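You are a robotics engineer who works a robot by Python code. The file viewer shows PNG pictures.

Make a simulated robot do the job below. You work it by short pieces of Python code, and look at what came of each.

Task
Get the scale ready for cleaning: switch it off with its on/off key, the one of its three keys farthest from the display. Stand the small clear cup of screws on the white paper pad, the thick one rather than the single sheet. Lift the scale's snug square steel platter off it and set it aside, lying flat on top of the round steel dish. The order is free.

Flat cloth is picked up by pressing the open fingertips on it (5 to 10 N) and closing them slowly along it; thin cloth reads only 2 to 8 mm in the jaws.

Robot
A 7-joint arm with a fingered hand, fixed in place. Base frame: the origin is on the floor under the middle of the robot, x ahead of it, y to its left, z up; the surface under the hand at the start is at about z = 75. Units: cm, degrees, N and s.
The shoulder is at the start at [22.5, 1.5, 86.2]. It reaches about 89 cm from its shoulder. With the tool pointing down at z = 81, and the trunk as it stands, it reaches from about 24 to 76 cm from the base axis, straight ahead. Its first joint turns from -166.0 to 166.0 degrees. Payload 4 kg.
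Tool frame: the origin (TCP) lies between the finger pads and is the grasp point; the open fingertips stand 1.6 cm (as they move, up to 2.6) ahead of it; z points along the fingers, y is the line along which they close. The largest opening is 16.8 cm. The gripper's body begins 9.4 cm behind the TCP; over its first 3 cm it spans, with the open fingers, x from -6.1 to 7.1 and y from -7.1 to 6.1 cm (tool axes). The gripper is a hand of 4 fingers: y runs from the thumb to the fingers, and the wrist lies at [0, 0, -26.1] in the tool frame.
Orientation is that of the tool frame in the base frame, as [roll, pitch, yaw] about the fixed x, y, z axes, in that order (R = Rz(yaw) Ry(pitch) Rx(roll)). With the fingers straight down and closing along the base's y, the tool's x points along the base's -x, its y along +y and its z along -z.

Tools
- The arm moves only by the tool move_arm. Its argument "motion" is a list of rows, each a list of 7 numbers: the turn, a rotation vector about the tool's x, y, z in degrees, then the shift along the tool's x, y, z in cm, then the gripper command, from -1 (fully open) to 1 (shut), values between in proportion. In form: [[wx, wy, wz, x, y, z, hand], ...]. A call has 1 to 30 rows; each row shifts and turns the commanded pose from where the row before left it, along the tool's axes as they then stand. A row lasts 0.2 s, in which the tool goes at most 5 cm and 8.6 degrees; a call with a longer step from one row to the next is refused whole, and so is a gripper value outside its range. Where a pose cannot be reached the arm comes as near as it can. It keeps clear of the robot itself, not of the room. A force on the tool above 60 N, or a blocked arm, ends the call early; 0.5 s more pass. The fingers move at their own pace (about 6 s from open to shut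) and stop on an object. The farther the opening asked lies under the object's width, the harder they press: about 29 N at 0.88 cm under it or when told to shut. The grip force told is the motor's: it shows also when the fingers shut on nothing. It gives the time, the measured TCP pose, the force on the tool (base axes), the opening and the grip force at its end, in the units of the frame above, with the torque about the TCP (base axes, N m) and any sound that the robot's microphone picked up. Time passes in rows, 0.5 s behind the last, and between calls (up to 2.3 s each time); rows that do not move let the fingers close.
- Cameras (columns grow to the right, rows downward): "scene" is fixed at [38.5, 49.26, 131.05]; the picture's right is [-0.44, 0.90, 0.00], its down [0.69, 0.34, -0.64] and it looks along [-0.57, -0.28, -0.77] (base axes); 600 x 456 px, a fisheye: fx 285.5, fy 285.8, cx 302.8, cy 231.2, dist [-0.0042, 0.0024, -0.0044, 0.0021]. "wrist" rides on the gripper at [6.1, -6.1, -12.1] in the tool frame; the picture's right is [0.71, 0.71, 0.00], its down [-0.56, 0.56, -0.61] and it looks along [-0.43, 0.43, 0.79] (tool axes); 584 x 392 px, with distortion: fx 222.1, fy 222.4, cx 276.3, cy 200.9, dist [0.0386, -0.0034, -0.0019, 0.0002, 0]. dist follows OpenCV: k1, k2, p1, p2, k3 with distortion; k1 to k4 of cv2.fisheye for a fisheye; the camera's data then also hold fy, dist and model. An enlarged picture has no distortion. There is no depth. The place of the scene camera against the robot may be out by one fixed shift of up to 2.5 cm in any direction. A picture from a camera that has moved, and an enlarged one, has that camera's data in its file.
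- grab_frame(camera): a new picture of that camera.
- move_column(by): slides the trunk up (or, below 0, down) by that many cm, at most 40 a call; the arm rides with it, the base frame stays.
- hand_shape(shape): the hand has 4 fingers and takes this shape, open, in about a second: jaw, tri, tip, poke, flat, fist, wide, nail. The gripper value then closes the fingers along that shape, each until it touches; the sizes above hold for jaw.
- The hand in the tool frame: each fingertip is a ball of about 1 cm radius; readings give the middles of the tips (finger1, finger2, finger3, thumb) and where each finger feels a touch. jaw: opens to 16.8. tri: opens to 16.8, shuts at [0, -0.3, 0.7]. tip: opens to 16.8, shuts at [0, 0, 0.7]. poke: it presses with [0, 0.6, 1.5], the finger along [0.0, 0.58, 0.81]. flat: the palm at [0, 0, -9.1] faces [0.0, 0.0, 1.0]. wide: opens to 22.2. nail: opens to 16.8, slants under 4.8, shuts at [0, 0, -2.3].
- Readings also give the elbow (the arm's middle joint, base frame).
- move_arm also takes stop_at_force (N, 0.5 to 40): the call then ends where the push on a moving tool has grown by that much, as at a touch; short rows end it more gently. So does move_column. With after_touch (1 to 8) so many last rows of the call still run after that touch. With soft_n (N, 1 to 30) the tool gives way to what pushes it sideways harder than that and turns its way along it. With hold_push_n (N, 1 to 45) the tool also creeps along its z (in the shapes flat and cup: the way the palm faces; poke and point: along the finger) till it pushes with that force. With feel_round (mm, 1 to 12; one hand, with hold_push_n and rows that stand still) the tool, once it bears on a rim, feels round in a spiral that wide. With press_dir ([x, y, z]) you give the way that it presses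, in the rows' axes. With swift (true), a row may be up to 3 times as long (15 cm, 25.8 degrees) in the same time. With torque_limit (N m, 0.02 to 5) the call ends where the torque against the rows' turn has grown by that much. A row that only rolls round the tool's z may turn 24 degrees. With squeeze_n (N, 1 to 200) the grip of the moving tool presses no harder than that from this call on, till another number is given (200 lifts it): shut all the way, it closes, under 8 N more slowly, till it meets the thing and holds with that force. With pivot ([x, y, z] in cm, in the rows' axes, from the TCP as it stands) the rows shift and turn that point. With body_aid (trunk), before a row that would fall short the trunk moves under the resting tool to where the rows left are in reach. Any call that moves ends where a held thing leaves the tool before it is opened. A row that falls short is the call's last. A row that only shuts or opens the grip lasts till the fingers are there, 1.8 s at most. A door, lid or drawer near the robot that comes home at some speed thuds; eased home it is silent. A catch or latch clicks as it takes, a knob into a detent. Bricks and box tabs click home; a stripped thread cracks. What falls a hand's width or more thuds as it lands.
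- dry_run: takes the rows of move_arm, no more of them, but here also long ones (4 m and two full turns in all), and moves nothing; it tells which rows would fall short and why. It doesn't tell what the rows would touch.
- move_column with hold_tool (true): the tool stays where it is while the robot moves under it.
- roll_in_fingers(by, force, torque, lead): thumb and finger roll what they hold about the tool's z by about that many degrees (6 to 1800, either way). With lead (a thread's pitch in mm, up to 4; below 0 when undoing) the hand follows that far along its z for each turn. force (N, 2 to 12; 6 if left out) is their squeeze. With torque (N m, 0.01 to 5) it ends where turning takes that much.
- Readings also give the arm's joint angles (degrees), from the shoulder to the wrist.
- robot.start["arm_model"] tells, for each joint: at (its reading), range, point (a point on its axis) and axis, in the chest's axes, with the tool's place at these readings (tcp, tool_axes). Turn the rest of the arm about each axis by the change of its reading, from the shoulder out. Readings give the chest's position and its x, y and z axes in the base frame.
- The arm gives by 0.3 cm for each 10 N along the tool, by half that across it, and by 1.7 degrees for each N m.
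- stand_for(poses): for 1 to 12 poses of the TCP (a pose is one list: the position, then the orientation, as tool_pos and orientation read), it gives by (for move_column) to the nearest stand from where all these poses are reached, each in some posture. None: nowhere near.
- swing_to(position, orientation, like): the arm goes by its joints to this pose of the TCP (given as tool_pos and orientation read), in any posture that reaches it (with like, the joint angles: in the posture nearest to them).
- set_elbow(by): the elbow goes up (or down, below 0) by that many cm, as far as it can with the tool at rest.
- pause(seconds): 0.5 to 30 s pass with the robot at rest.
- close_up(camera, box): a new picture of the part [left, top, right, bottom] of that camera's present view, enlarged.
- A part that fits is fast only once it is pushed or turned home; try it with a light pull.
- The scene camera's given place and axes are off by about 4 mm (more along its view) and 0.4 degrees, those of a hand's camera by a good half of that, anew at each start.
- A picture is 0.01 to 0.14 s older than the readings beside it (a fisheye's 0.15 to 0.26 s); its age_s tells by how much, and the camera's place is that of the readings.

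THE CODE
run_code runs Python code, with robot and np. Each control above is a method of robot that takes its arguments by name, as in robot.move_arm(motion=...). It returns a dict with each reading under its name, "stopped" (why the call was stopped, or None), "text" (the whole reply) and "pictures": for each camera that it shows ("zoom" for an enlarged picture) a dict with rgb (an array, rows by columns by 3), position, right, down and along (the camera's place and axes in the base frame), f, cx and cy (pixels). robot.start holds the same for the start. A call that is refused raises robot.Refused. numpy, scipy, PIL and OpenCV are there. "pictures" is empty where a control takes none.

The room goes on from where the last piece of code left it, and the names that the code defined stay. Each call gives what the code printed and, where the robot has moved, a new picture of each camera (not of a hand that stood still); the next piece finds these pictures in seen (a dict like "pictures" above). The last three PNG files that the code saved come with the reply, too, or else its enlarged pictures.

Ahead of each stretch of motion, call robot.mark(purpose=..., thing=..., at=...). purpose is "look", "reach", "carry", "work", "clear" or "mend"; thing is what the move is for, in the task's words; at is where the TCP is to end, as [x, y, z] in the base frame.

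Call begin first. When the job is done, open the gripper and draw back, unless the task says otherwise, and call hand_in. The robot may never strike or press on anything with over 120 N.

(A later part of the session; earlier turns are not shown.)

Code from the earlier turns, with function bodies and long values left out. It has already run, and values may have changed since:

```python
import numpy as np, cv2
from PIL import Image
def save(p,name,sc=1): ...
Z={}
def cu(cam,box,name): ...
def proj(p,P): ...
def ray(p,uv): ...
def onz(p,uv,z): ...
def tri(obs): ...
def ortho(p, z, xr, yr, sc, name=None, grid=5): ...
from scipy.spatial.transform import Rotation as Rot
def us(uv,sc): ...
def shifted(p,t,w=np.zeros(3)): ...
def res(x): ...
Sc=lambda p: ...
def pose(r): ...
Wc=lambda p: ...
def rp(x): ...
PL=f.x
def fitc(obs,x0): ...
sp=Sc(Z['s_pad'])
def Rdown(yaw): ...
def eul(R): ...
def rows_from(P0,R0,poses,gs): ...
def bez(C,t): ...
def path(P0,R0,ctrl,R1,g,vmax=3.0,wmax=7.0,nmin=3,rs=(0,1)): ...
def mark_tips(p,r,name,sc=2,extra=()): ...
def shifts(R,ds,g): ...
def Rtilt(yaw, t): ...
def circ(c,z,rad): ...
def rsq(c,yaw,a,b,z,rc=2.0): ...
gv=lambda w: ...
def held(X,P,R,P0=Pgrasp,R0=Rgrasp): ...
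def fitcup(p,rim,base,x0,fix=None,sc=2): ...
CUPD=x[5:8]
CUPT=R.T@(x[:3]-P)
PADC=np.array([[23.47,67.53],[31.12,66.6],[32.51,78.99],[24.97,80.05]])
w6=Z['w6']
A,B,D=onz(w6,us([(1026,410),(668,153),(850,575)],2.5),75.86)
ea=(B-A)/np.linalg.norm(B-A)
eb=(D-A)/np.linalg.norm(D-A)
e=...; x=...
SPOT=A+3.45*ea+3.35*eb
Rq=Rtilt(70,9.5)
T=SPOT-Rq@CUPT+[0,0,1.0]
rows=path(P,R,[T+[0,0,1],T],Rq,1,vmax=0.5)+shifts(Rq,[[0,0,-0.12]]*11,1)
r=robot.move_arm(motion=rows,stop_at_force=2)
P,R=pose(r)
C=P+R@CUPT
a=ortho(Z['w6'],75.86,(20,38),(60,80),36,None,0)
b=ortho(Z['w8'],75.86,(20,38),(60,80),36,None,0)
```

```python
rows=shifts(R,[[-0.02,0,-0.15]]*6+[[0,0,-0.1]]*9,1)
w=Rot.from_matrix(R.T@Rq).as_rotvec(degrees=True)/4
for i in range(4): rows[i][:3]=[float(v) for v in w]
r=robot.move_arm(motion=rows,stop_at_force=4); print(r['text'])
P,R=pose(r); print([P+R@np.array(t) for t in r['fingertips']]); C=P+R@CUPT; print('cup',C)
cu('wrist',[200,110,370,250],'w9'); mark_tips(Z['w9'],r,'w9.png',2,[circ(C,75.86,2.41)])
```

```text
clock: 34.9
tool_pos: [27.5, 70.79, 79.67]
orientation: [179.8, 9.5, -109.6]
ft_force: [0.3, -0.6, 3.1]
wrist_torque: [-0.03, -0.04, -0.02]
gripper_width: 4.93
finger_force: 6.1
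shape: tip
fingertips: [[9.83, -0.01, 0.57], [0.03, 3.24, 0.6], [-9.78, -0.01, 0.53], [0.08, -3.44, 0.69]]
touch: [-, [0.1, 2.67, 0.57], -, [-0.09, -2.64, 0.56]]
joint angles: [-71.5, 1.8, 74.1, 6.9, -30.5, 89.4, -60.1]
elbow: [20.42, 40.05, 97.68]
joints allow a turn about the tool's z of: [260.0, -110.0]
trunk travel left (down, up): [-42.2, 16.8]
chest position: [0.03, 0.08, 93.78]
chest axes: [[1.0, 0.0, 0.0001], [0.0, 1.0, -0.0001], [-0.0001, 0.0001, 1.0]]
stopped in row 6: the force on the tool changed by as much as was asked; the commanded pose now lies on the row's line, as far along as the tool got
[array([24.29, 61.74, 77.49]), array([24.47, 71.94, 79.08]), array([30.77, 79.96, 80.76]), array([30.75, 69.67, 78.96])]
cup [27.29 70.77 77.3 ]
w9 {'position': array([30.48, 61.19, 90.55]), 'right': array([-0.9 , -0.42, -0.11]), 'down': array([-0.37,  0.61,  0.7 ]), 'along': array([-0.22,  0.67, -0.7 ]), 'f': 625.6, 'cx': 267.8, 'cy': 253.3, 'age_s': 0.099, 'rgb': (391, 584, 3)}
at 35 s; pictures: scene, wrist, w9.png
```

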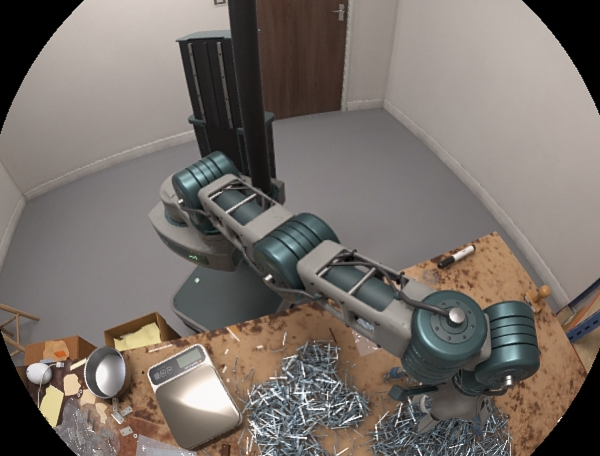

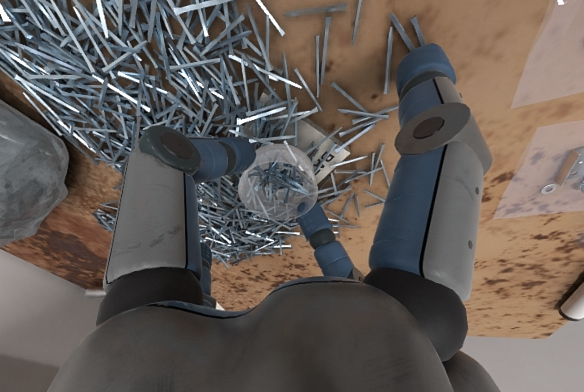

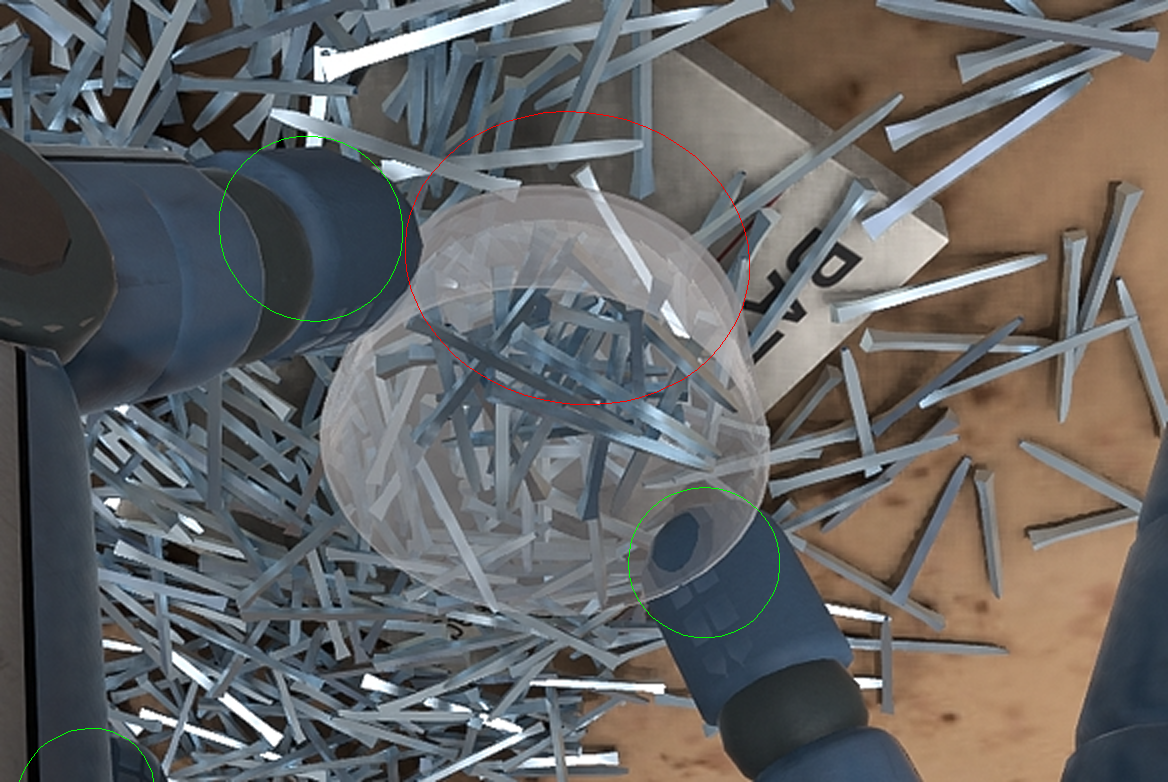

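```python
r=robot.pause(seconds=1.0); print(r['text'])
cu('wrist',[215,95,375,225],'w10'); save(Z['w10'],'w10.png',2.4)
cu('scene',[390,375,445,430],'s10'); save(Z['s10'],'s10.png',1.7)
```

```text
clock: 38.6
tool_pos: [27.5, 70.79, 79.67]
orientation: [179.8, 9.5, -109.7]
ft_force: [0.0, -1.0, 2.6]
mean force: [0.3, -0.41, 2.62]
wrist_torque: [-0.02, -0.03, 0.0]
gripper_width: 4.93
finger_force: 6.0
shape: tip
fingertips: [[9.83, -0.01, 0.57], [0.03, 3.24, 0.6], [-9.78, -0.01, 0.53], [0.08, -3.44, 0.69]]
touch: [-, [0.14, 2.57, 0.62], -, [-0.08, -2.76, 0.61]]
joint angles: [-71.5, 1.8, 74.1, 6.9, -30.5, 89.4, -60.0]
elbow: [20.42, 40.05, 97.68]
trunk travel left (down, up): [-42.2, 16.8]
chest position: [0.03, 0.08, 93.78]
chest axes: [[1.0, 0.0, 0.0001], [0.0, 1.0, -0.0001], [-0.0001, 0.0001, 1.0]]
w10 {'position': array([30.47, 61.19, 90.55]), 'right': array([-0.9 , -0.42, -0.11]), 'down': array([-0.37,  0.61,  0.7 ]), 'along': array([-0.22,  0.67, -0.7 ]), 'f': 675.6, 'cx': 235.9, 'cy': 318.1, 'age_s': 0.086, 'rgb': (391, 584, 3)}
s10 {'position': array([ 38.5 ,  49.26, 131.05]), 'right': array([-0.44,  0.9 ,  0.  ]), 'down': array([ 0.69,  0.34, -0.64]), 'along': array([-0.57, -0.28, -0.77]), 'f': 1624.6, 'cx': -529.1, 'cy': -928.4, 'age_s': 0.185, 'rgb': (600, 600, 3)}
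at 40 s; pictures: scene, wrist, w10.png, s10.png
```

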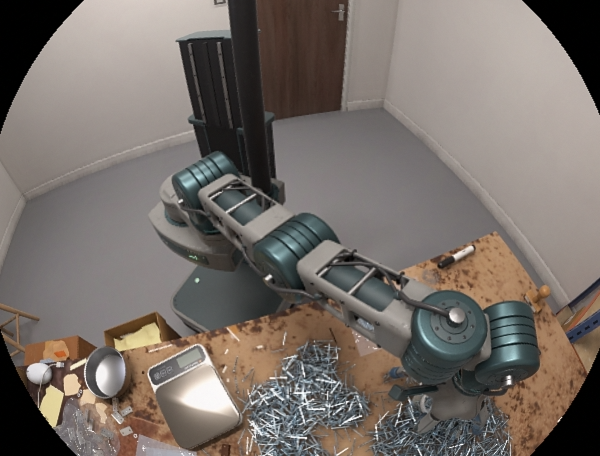

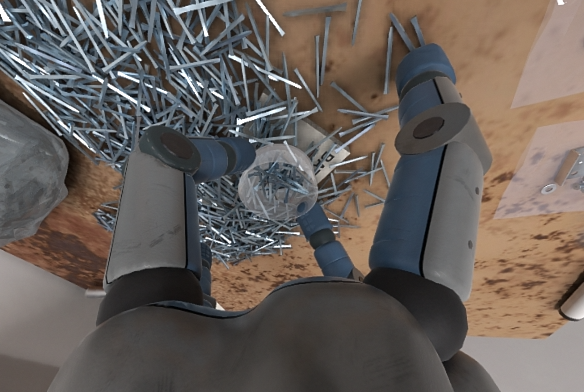

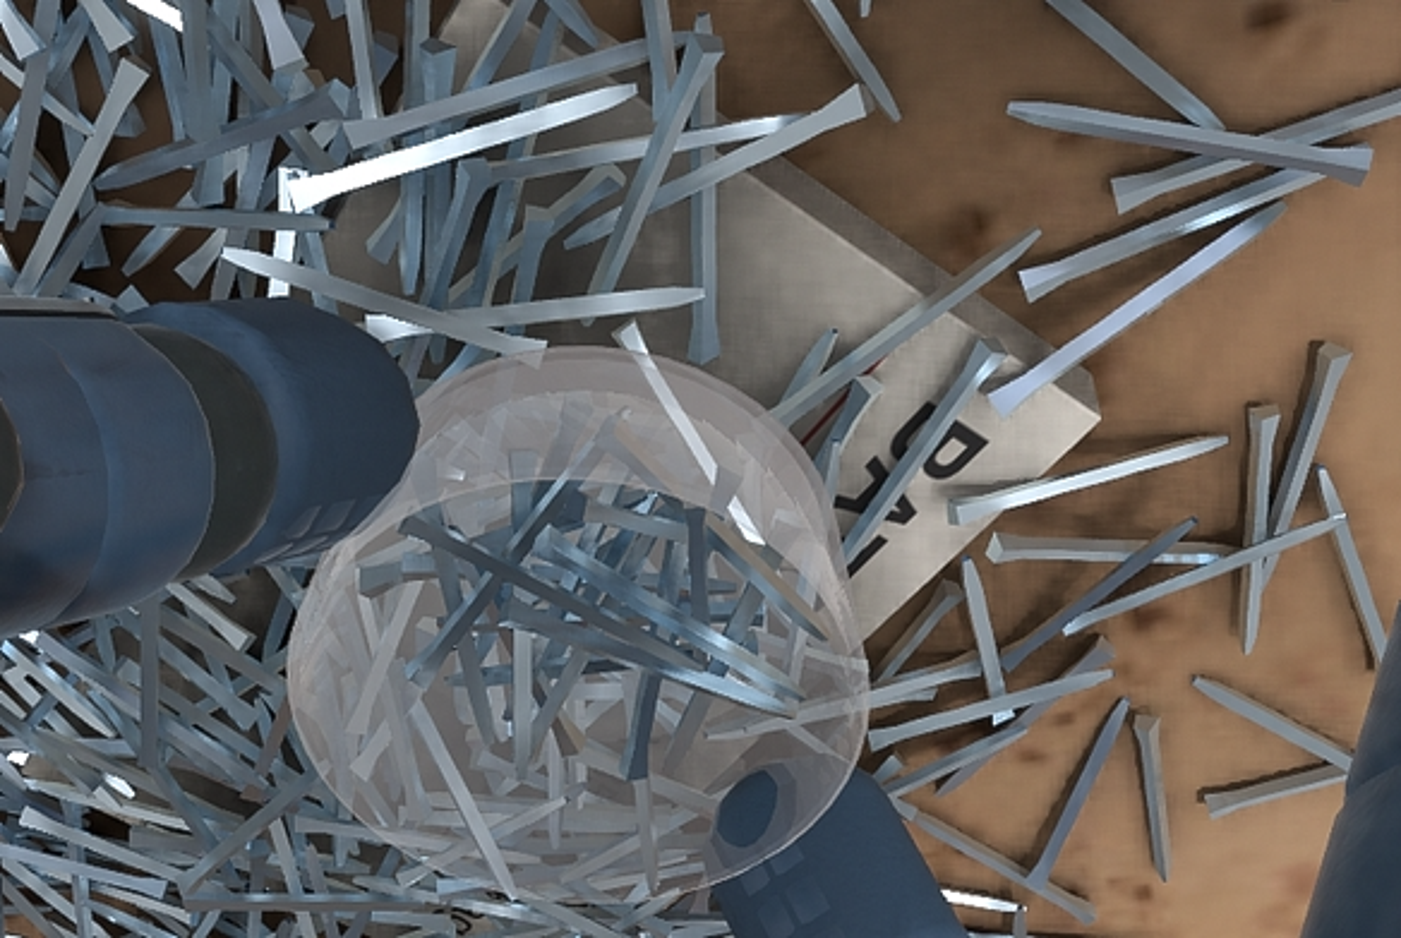

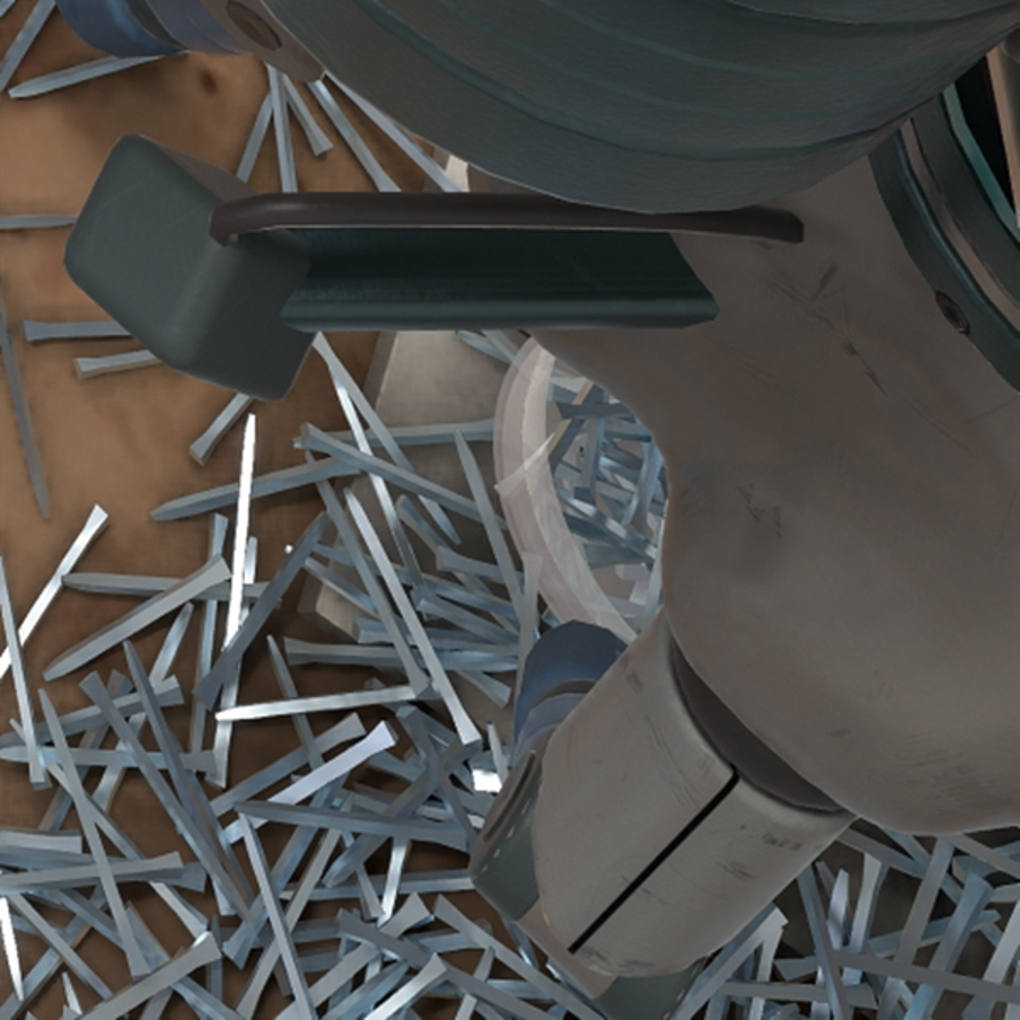

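```python
P,R=pose(r)
robot.mark(purpose='work',thing='the small clear cup of screws, seating it on the pad',at=[27.4,70.8,78.25])
ys=np.diff(np.r_[0,0.7*np.sin(2*np.pi*np.arange(1,13)/12)])
rows=[[0,0,0,0,float(y),0,1] for y in ys]
r=robot.move_arm(motion=rows,hold_push_n=6,press_dir=[float(v) for v in R.T@[0,0,-1]],squeeze_n=9); print(r['text'])
def rep(name):
    global P,R,C
    P,R=pose(r); print([P+R@np.array(t) for t in r['fingertips']]); C=P+R@CUPT; print('cup',C)
    q=robot.close_up(camera='wrist',box=[215,95,375,225])['pictures']['zoom']; Z[name]=q; save(q,name+'.png',2.2)
rep('w11')
```

```text
clock: 42.6
tool_pos: [27.57, 70.69, 79.34]
orientation: [179.7, 9.5, -109.7]
ft_force: [-0.3, -0.2, 5.2]
wrist_torque: [0.04, 0.01, 0.0]
gripper_width: 4.99
finger_force: 9.2
shape: tip
fingertips: [[9.83, -0.01, 0.57], [0.03, 3.24, 0.6], [-9.78, -0.01, 0.53], [0.04, -3.32, 0.61]]
touch: [-, [0.06, 2.64, 0.46], -, [-0.07, -2.68, 0.58]]
joint angles: [-71.0, 1.6, 74.8, 6.3, -32.2, 89.3, -58.5]
elbow: [20.7, 40.33, 97.41]
joints allow a turn about the tool's z of: [290.0, -110.0]
trunk travel left (down, up): [-42.2, 16.8]
chest position: [0.03, 0.06, 93.78]
chest axes: [[1.0, -0.0004, 0.0001], [0.0004, 1.0, 0.0002], [-0.0001, -0.0002, 1.0]]
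[array([24.34, 61.65, 77.16]), array([24.54, 71.85, 78.76]), array([30.86, 79.85, 80.43]), array([30.71, 69.63, 78.71])]
cup [27.36 70.67 76.97]
at 43 s; pictures: scene, wrist, w11.png
```

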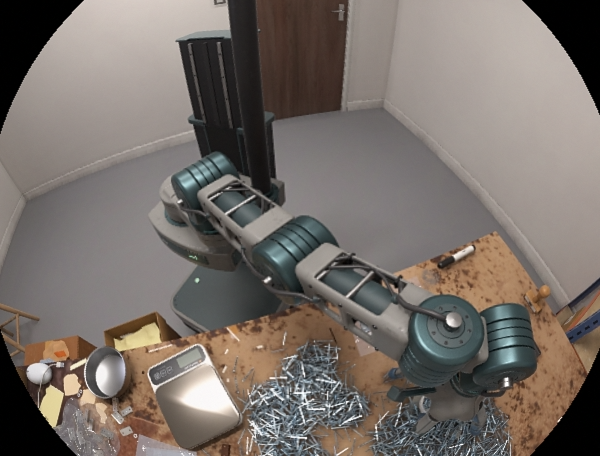

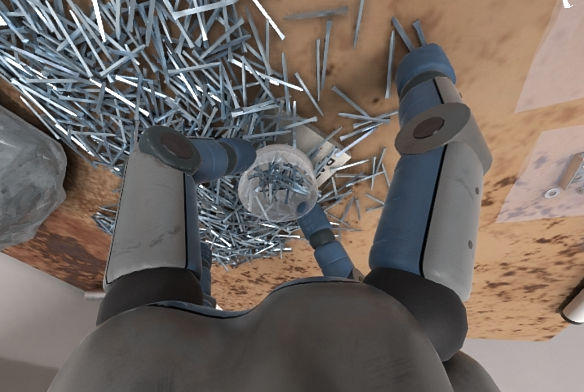

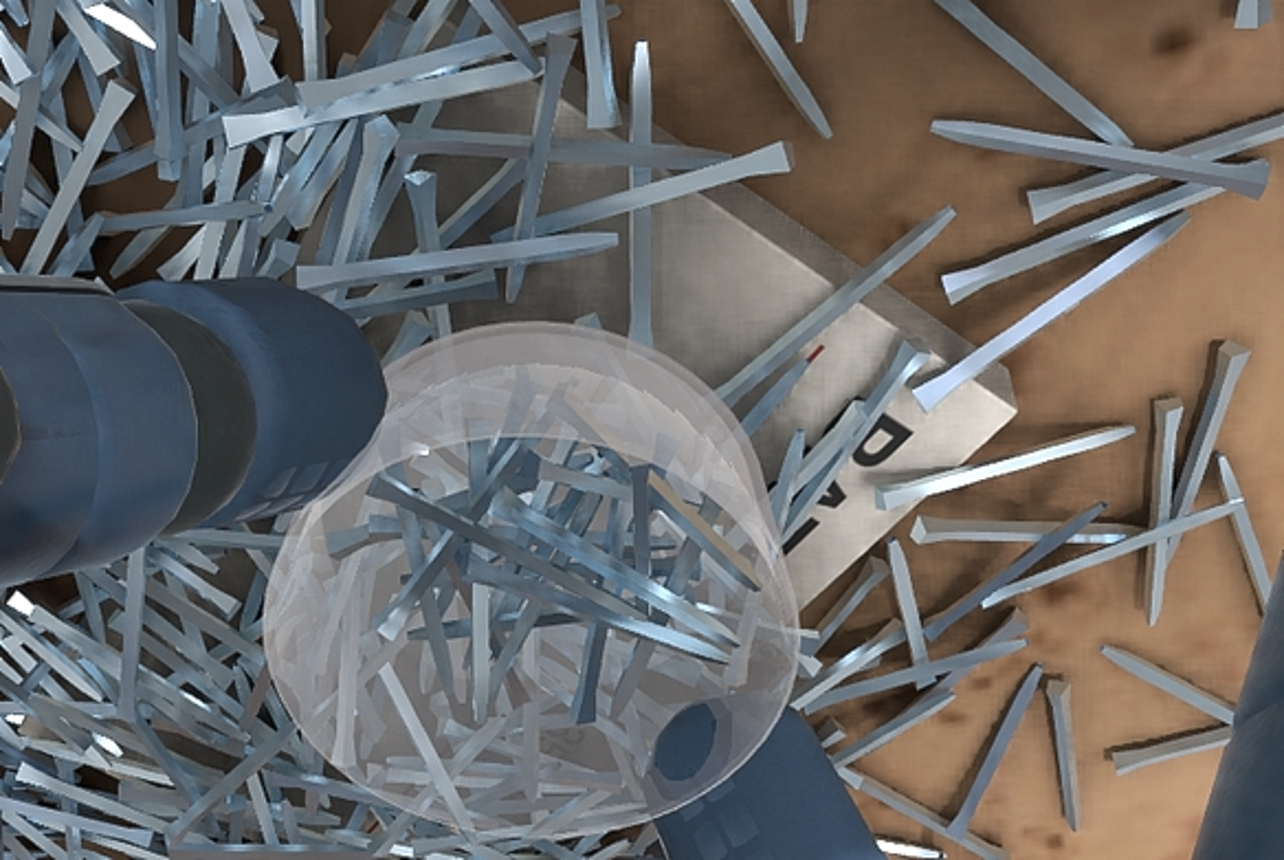

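```python
Q=A+0.5*ea+0.3*eb; Q[2]=76.1
T=Q-Rq@CUPT
robot.mark(purpose='work',thing='the small clear cup of screws, seating it on the pad',at=[float(v) for v in T])
mid=0.4*P+0.6*T; mid[2]=P[2]
rows=path(P,R,[mid,T],Rq,1,vmax=0.6); print(len(rows),T)
r=robot.move_arm(motion=rows); print(r['text'])
rep('w12')
cu('scene',[380,365,445,430],'s12'); save(Z['s12'],'s12.png',1.7)
```

```text
11 [24.1  68.19 78.48]
clock: 45.7
tool_pos: [24.02, 68.38, 78.56]
orientation: [-179.7, 9.7, -109.8]
ft_force: [-0.3, 1.0, 7.7]
wrist_torque: [0.0, -0.03, -0.01]
gripper_width: 5.04
finger_force: 8.8
shape: tip
fingertips: [[9.83, -0.01, 0.57], [0.03, 3.24, 0.6], [-9.78, -0.01, 0.53], [0.04, -3.32, 0.61]]
touch: [-, [0.09, 2.57, 0.45], -, [-0.18, -2.6, 0.71]]
joint angles: [-63.6, -8.5, 76.4, 3.7, -64.3, 90.7, -23.9]
elbow: [21.48, 40.1, 96.34]
joints allow a turn about the tool's z of: [210.0, -150.0]
trunk travel left (down, up): [-42.2, 16.8]
chest position: [0.01, 0.04, 93.78]
chest axes: [[1.0, -0.0001, 0.0002], [0.0001, 1.0, 0.0004], [-0.0002, -0.0004, 1.0]]
[array([20.78, 59.35, 76.34]), array([21.  , 69.55, 77.95]), array([27.33, 77.53, 79.69]), array([27.17, 67.31, 77.97])]
cup [23.83 68.36 76.18]
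s12 {'position': array([ 38.5 ,  49.26, 131.05]), 'right': array([-0.44,  0.9 ,  0.  ]), 'down': array([ 0.69,  0.34, -0.64]), 'along': array([-0.57, -0.28, -0.77]), 'f': 1427.9, 'cx': -395.7, 'cy': -743.4, 'age_s': 0.179, 'rgb': (600, 600, 3)}
at 46 s; pictures: scene, wrist, w12.png, s12.png
```

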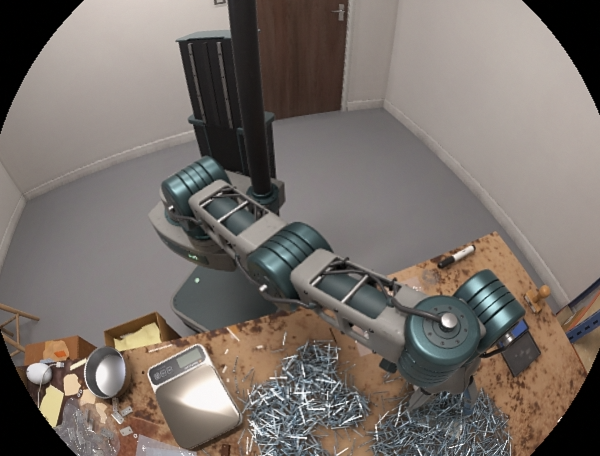

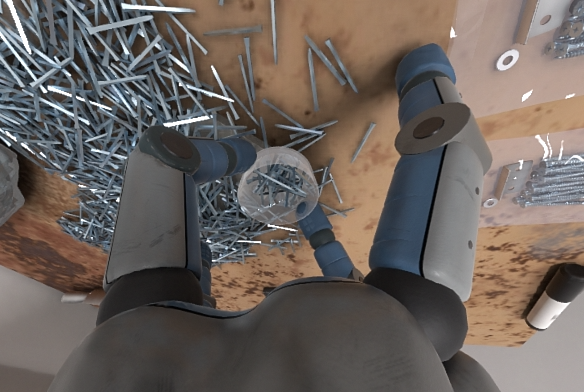

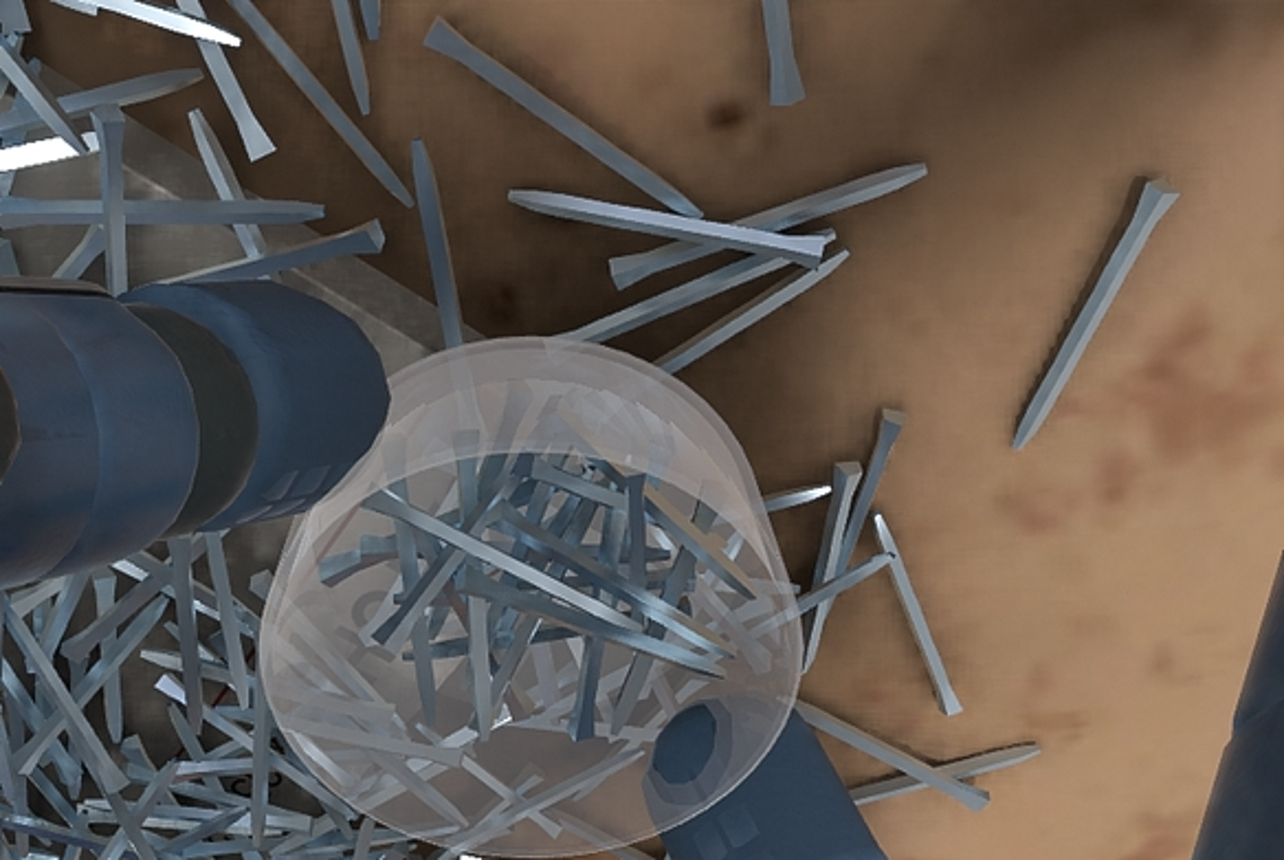

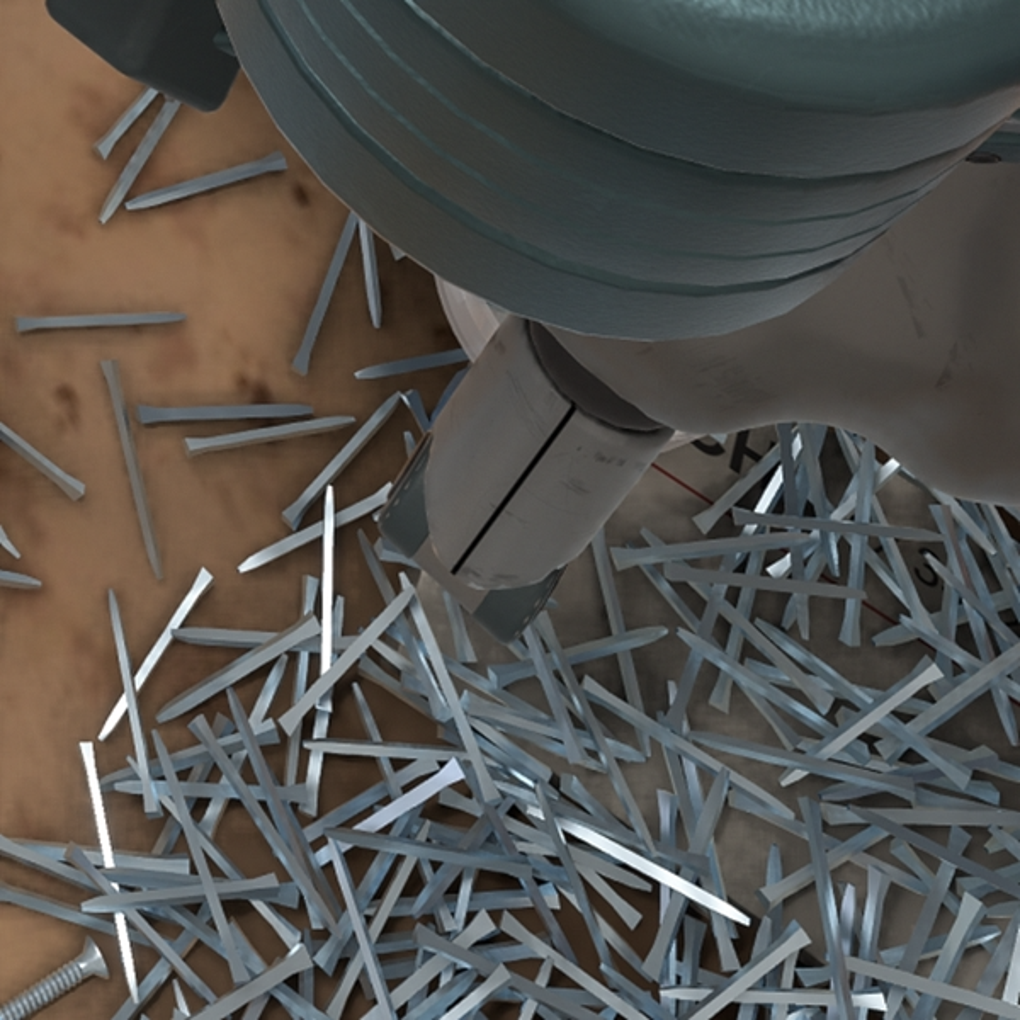

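```python
def nomcam(p,P,R):
    q=dict(p); al=np.array([-0.434,0.434,0.7893]); al/=np.linalg.norm(al); ri=np.array([1,1,0])/np.sqrt(2); do=np.cross(al,ri)
    q['position']=P+R@np.array([6.1,-6.1,-12.1]); q['right']=R@ri; q['down']=R@do; q['along']=R@al; return q
q=robot.close_up(camera='wrist',box=[225,138,335,233])['pictures']['zoom']; Z['w13']=q; save(q,'w13.png',2.5)
rim=[(259,650),(803,655),(540,857),(520,448),(400,474),(660,487),(340,795),(720,800),(290,560),(760,570)]
base=[(530,336),(430,357),(640,359),(720,415),(390,386)]
for cam in (Z['w12'],nomcam(Z['w12'],P,R)):
    x,e=fitcup(cam,rim,base,[*C,0,0],CUPD,2.2); print(x,e,R.T@(x[:3]-P))
    print('pad edge top',onz(cam,us([(125,168),(420,348)],2.2),75.8),'foot',onz(cam,us([(130,115),(480,335)],2.2),75))
print(A,A+5*ea)
```

```text
[23.86 68.6  76.63  2.89 -2.91] [-0.23  1.97  0.45  2.81 -0.24 -1.54  1.48 -2.12 -2.07 -3.16  0.88  0.79
  0.51  1.38 -1.89] [0.17 0.23 1.93]
pad edge top [[29.24 67.17 75.8 ]
 [25.84 67.62 75.8 ]] foot [[29.47 67.07 75.  ]
 [25.24 67.65 75.  ]]
[23.97 68.58 76.6   2.76 -2.92] [-0.23  1.97  0.45  2.81 -0.24 -1.54  1.48 -2.12 -2.07 -3.16  0.88  0.79
  0.51  1.38 -1.89] [0.16 0.13 1.96]
pad edge top [[29.34 67.13 75.8 ]
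 [25.95 67.57 75.8 ]] foot [[29.57 67.03 75.  ]
 [25.35 67.61 75.  ]]
[23.36 67.93 75.86] [28.33 67.31 75.86]
at 49 s; pictures: w13.png
```

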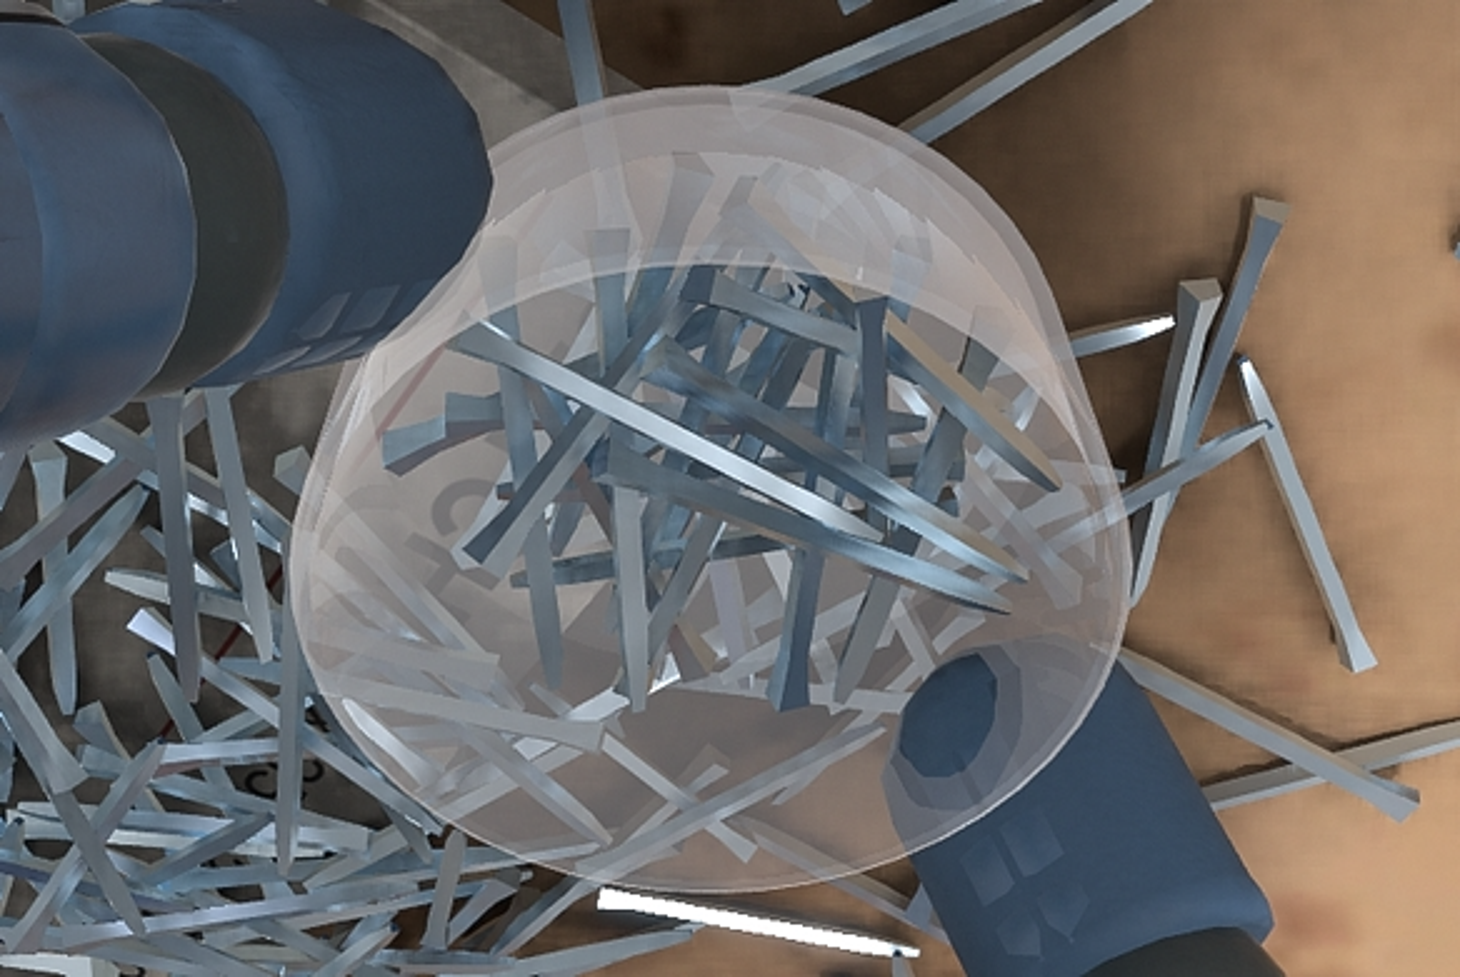

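```python
q=robot.close_up(camera='wrist',box=[170,0,420,170])['pictures']['zoom']; Z['w14']=q
q=robot.close_up(camera='wrist',box=[300,0,584,330])['pictures']['zoom']; Z['w15']=q
q=robot.close_up(camera='scene',box=[340,290,440,410])['pictures']['zoom']; Z['s14']=q
a=ortho(Z['w14'],75,(14,34),(52,72),36,None,2); b=ortho(Sc(Z['s14']),75,(14,34),(52,72),36,None,2)
save(np.hstack([a,b]),'c1.png')
a=ortho(Z['w6'],75.86,(20,34),(62,76),50,None,2); b=ortho(Sc(Z['s_pad']),75.86,(20,34),(62,76),50,None,2)
save(np.hstack([a,b]),'c2.png')
a=ortho(Z['w15'],75,(0,30),(50,80),24,None,5); b=ortho(Sc(Z['s_m']),75,(0,30),(50,80),24,None,5)
save(np.hstack([a,b]),'c3.png')
```

```text
at 52 s; pictures: c1.png, c2.png, c3.png
```

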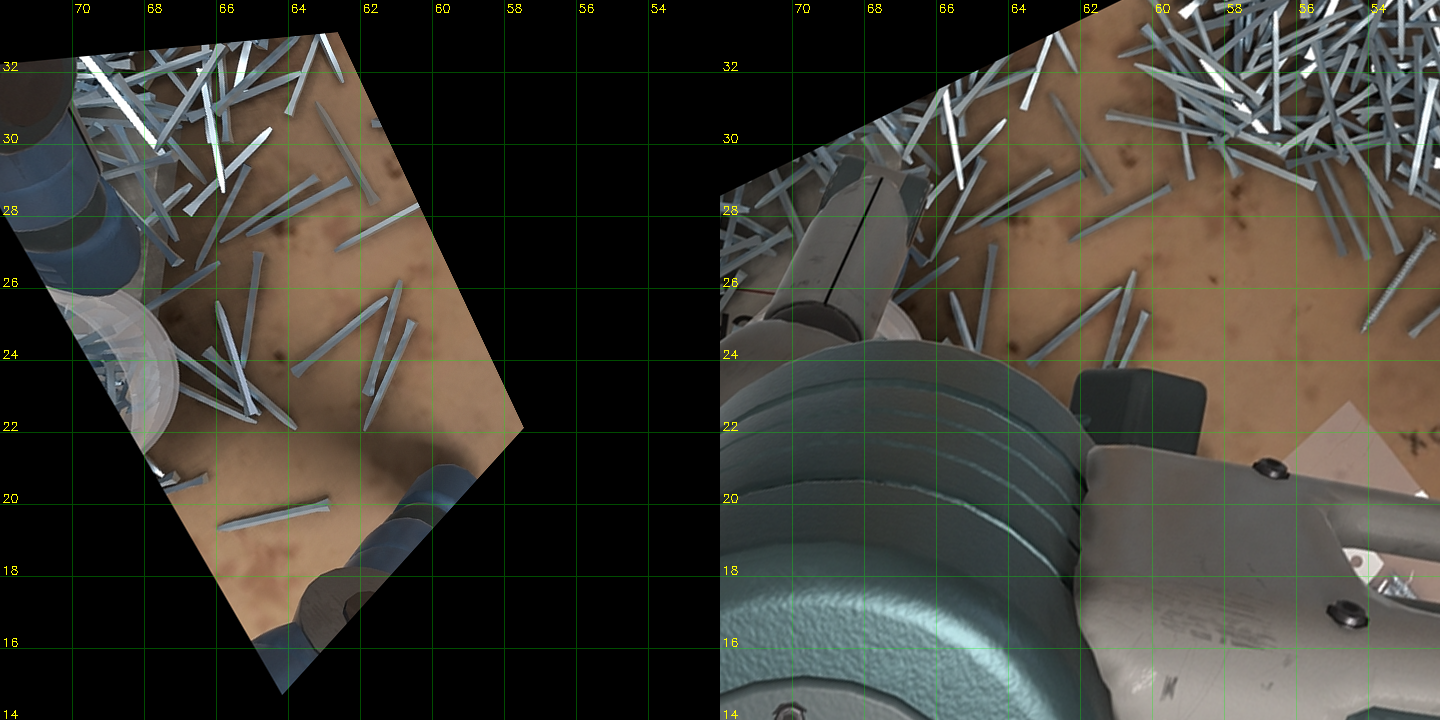

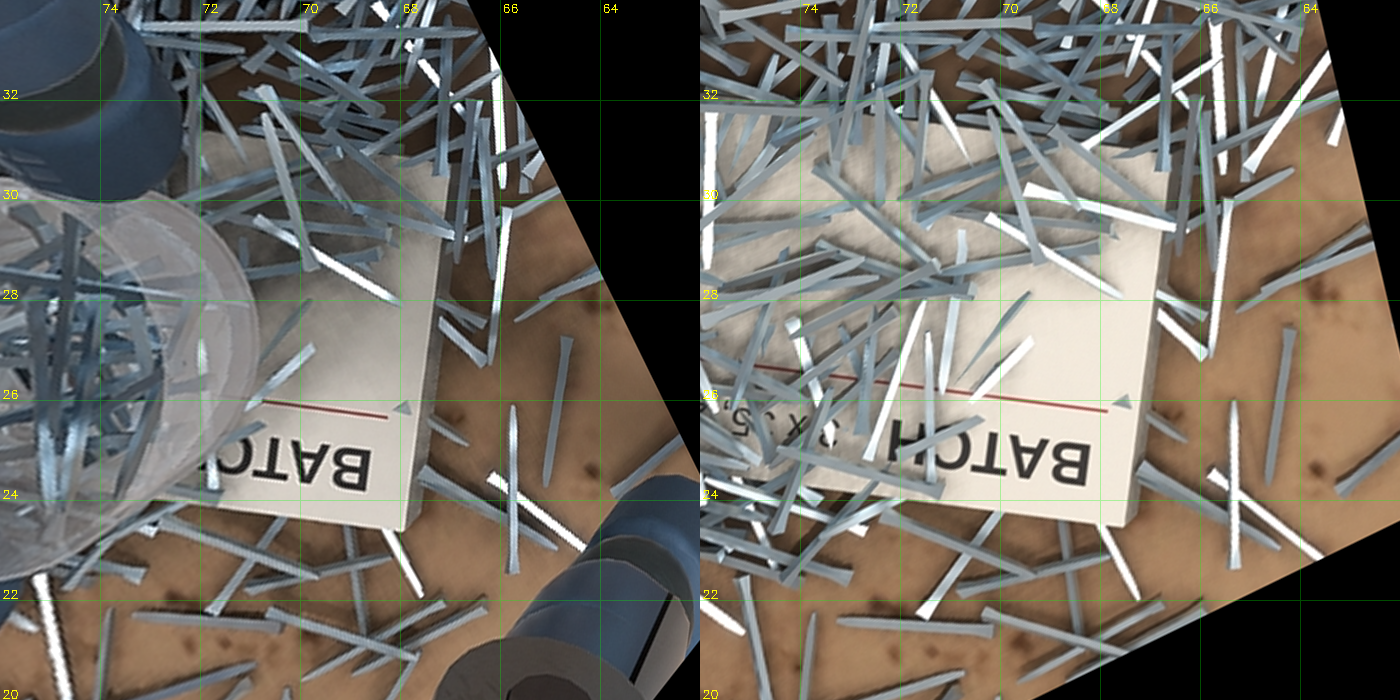

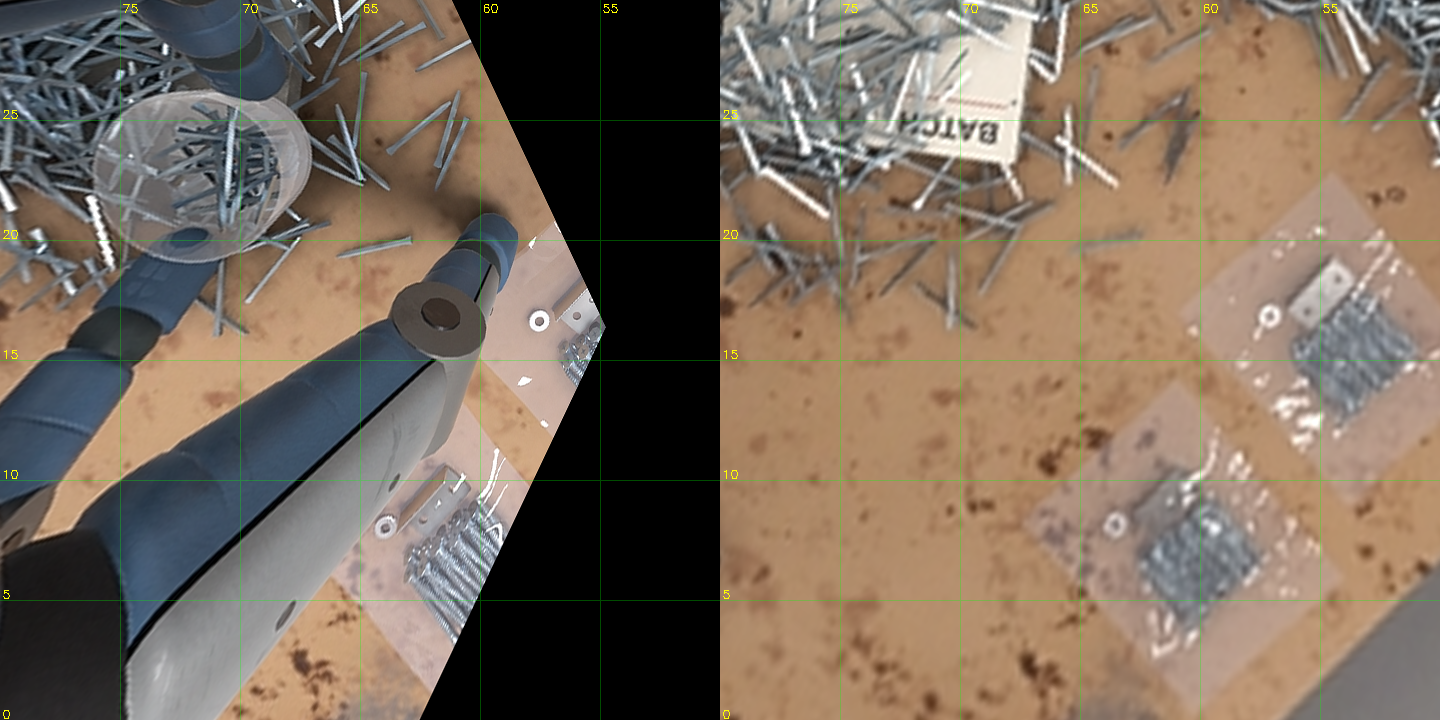

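```python
CUPT=np.array([0.17,0.18,1.95])
def padpt(a,b,z): Q=A+a*ea+b*eb; Q[2]=z; return Q
for t in (6,6.5,7):
    Rs=Rtilt(71,t)
    T1=padpt(1.6,-2.8,76.05)-Rs@CUPT; T2=padpt(3.1,3.1,76.0)-Rs@CUPT
    rows1=path(P,R,[P+[0,-0.3,0.7],T1+[0,-0.3,1.5],T1],Rs,1,vmax=0.8)
    rows2=path(T1,Rs,[T2],Rs,1,vmax=0.6)
    print(t,len(rows1),len(rows2),robot.dry_run(motion=rows1+rows2)['text'])
```

```text
6 8 15 every row is in reach
fingertips at the last pose, as now bent (base frame): [[23.8, 61.2, 76.1], [24.0, 71.5, 77.0], [30.3, 79.6, 78.0], [30.2, 69.3, 76.9]]
6.5 8 15 every row is in reach
fingertips at the last pose, as now bent (base frame): [[23.8, 61.2, 76.0], [24.0, 71.5, 77.0], [30.3, 79.6, 78.1], [30.2, 69.3, 77.0]]
7 8 15 every row is in reach
fingertips at the last pose, as now bent (base frame): [[23.8, 61.2, 75.9], [24.0, 71.5, 77.0], [30.3, 79.6, 78.2], [30.2, 69.3, 76.9]]
at 54 s; pictures: scene, wrist
```

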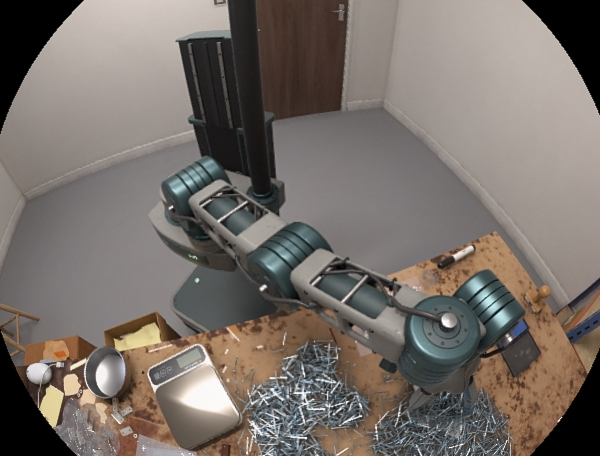

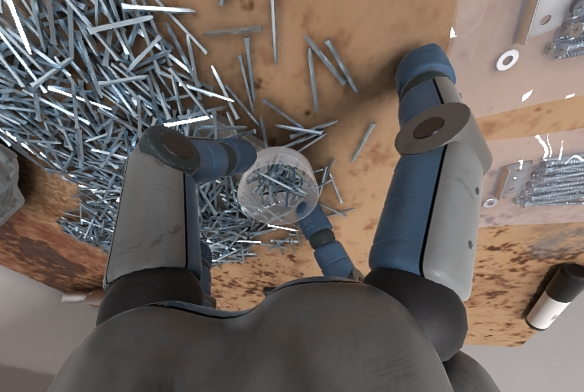

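```python
Rs=Rtilt(71,6)
T1=padpt(1.6,-2.8,76.1)-Rs@CUPT
robot.mark(purpose='mend',thing='the small clear cup of screws, which met loose screws on the pad',at=[float(v) for v in T1])
rows1=path(P,R,[P+[0,-0.3,0.8],T1+[0,-0.3,1.5],T1],Rs,1,vmax=0.8)
r=robot.move_arm(motion=rows1); print(r['text']); print(T1)
rep('w16')
q=robot.close_up(camera='scene',box=[380,365,445,430])['pictures']['zoom']; Z['s16']=q; save(q,'s16.png',1.7)
```

```text
clock: 56.5
tool_pos: [24.84, 64.7, 77.9]
orientation: [179.8, 5.6, -109.5]
ft_force: [-1.1, 0.3, 5.5]
wrist_torque: [0.06, 0.04, -0.03]
gripper_width: 5.03
finger_force: 9.2
shape: tip
fingertips: [[9.83, -0.01, 0.57], [0.03, 3.24, 0.6], [-9.78, -0.01, 0.53], [0.04, -3.32, 0.61]]
touch: [-, [0.14, 2.54, 0.48], -, [-0.09, -2.63, 0.57]]
joint angles: [-52.0, -20.7, 73.7, 10.7, -71.0, 90.1, -16.8]
elbow: [24.0, 38.01, 98.17]
joints allow a turn about the tool's z of: [240.0, -160.0]
trunk travel left (down, up): [-42.2, 16.8]
chest position: [-0.03, -0.24, 94.1]
chest axes: [[1.0, 0.0, 0.0001], [0.0, 1.0, 0.0002], [-0.0001, -0.0002, 1.0]]
[24.74 64.86 78.06]
[array([21.6 , 55.53, 76.37]), array([21.79, 65.81, 77.31]), array([28.11, 73.92, 78.33]), array([27.97, 63.61, 77.28])]
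cup [24.67 64.78 75.94]
at 57 s; pictures: scene, wrist, w16.png, s16.png
```

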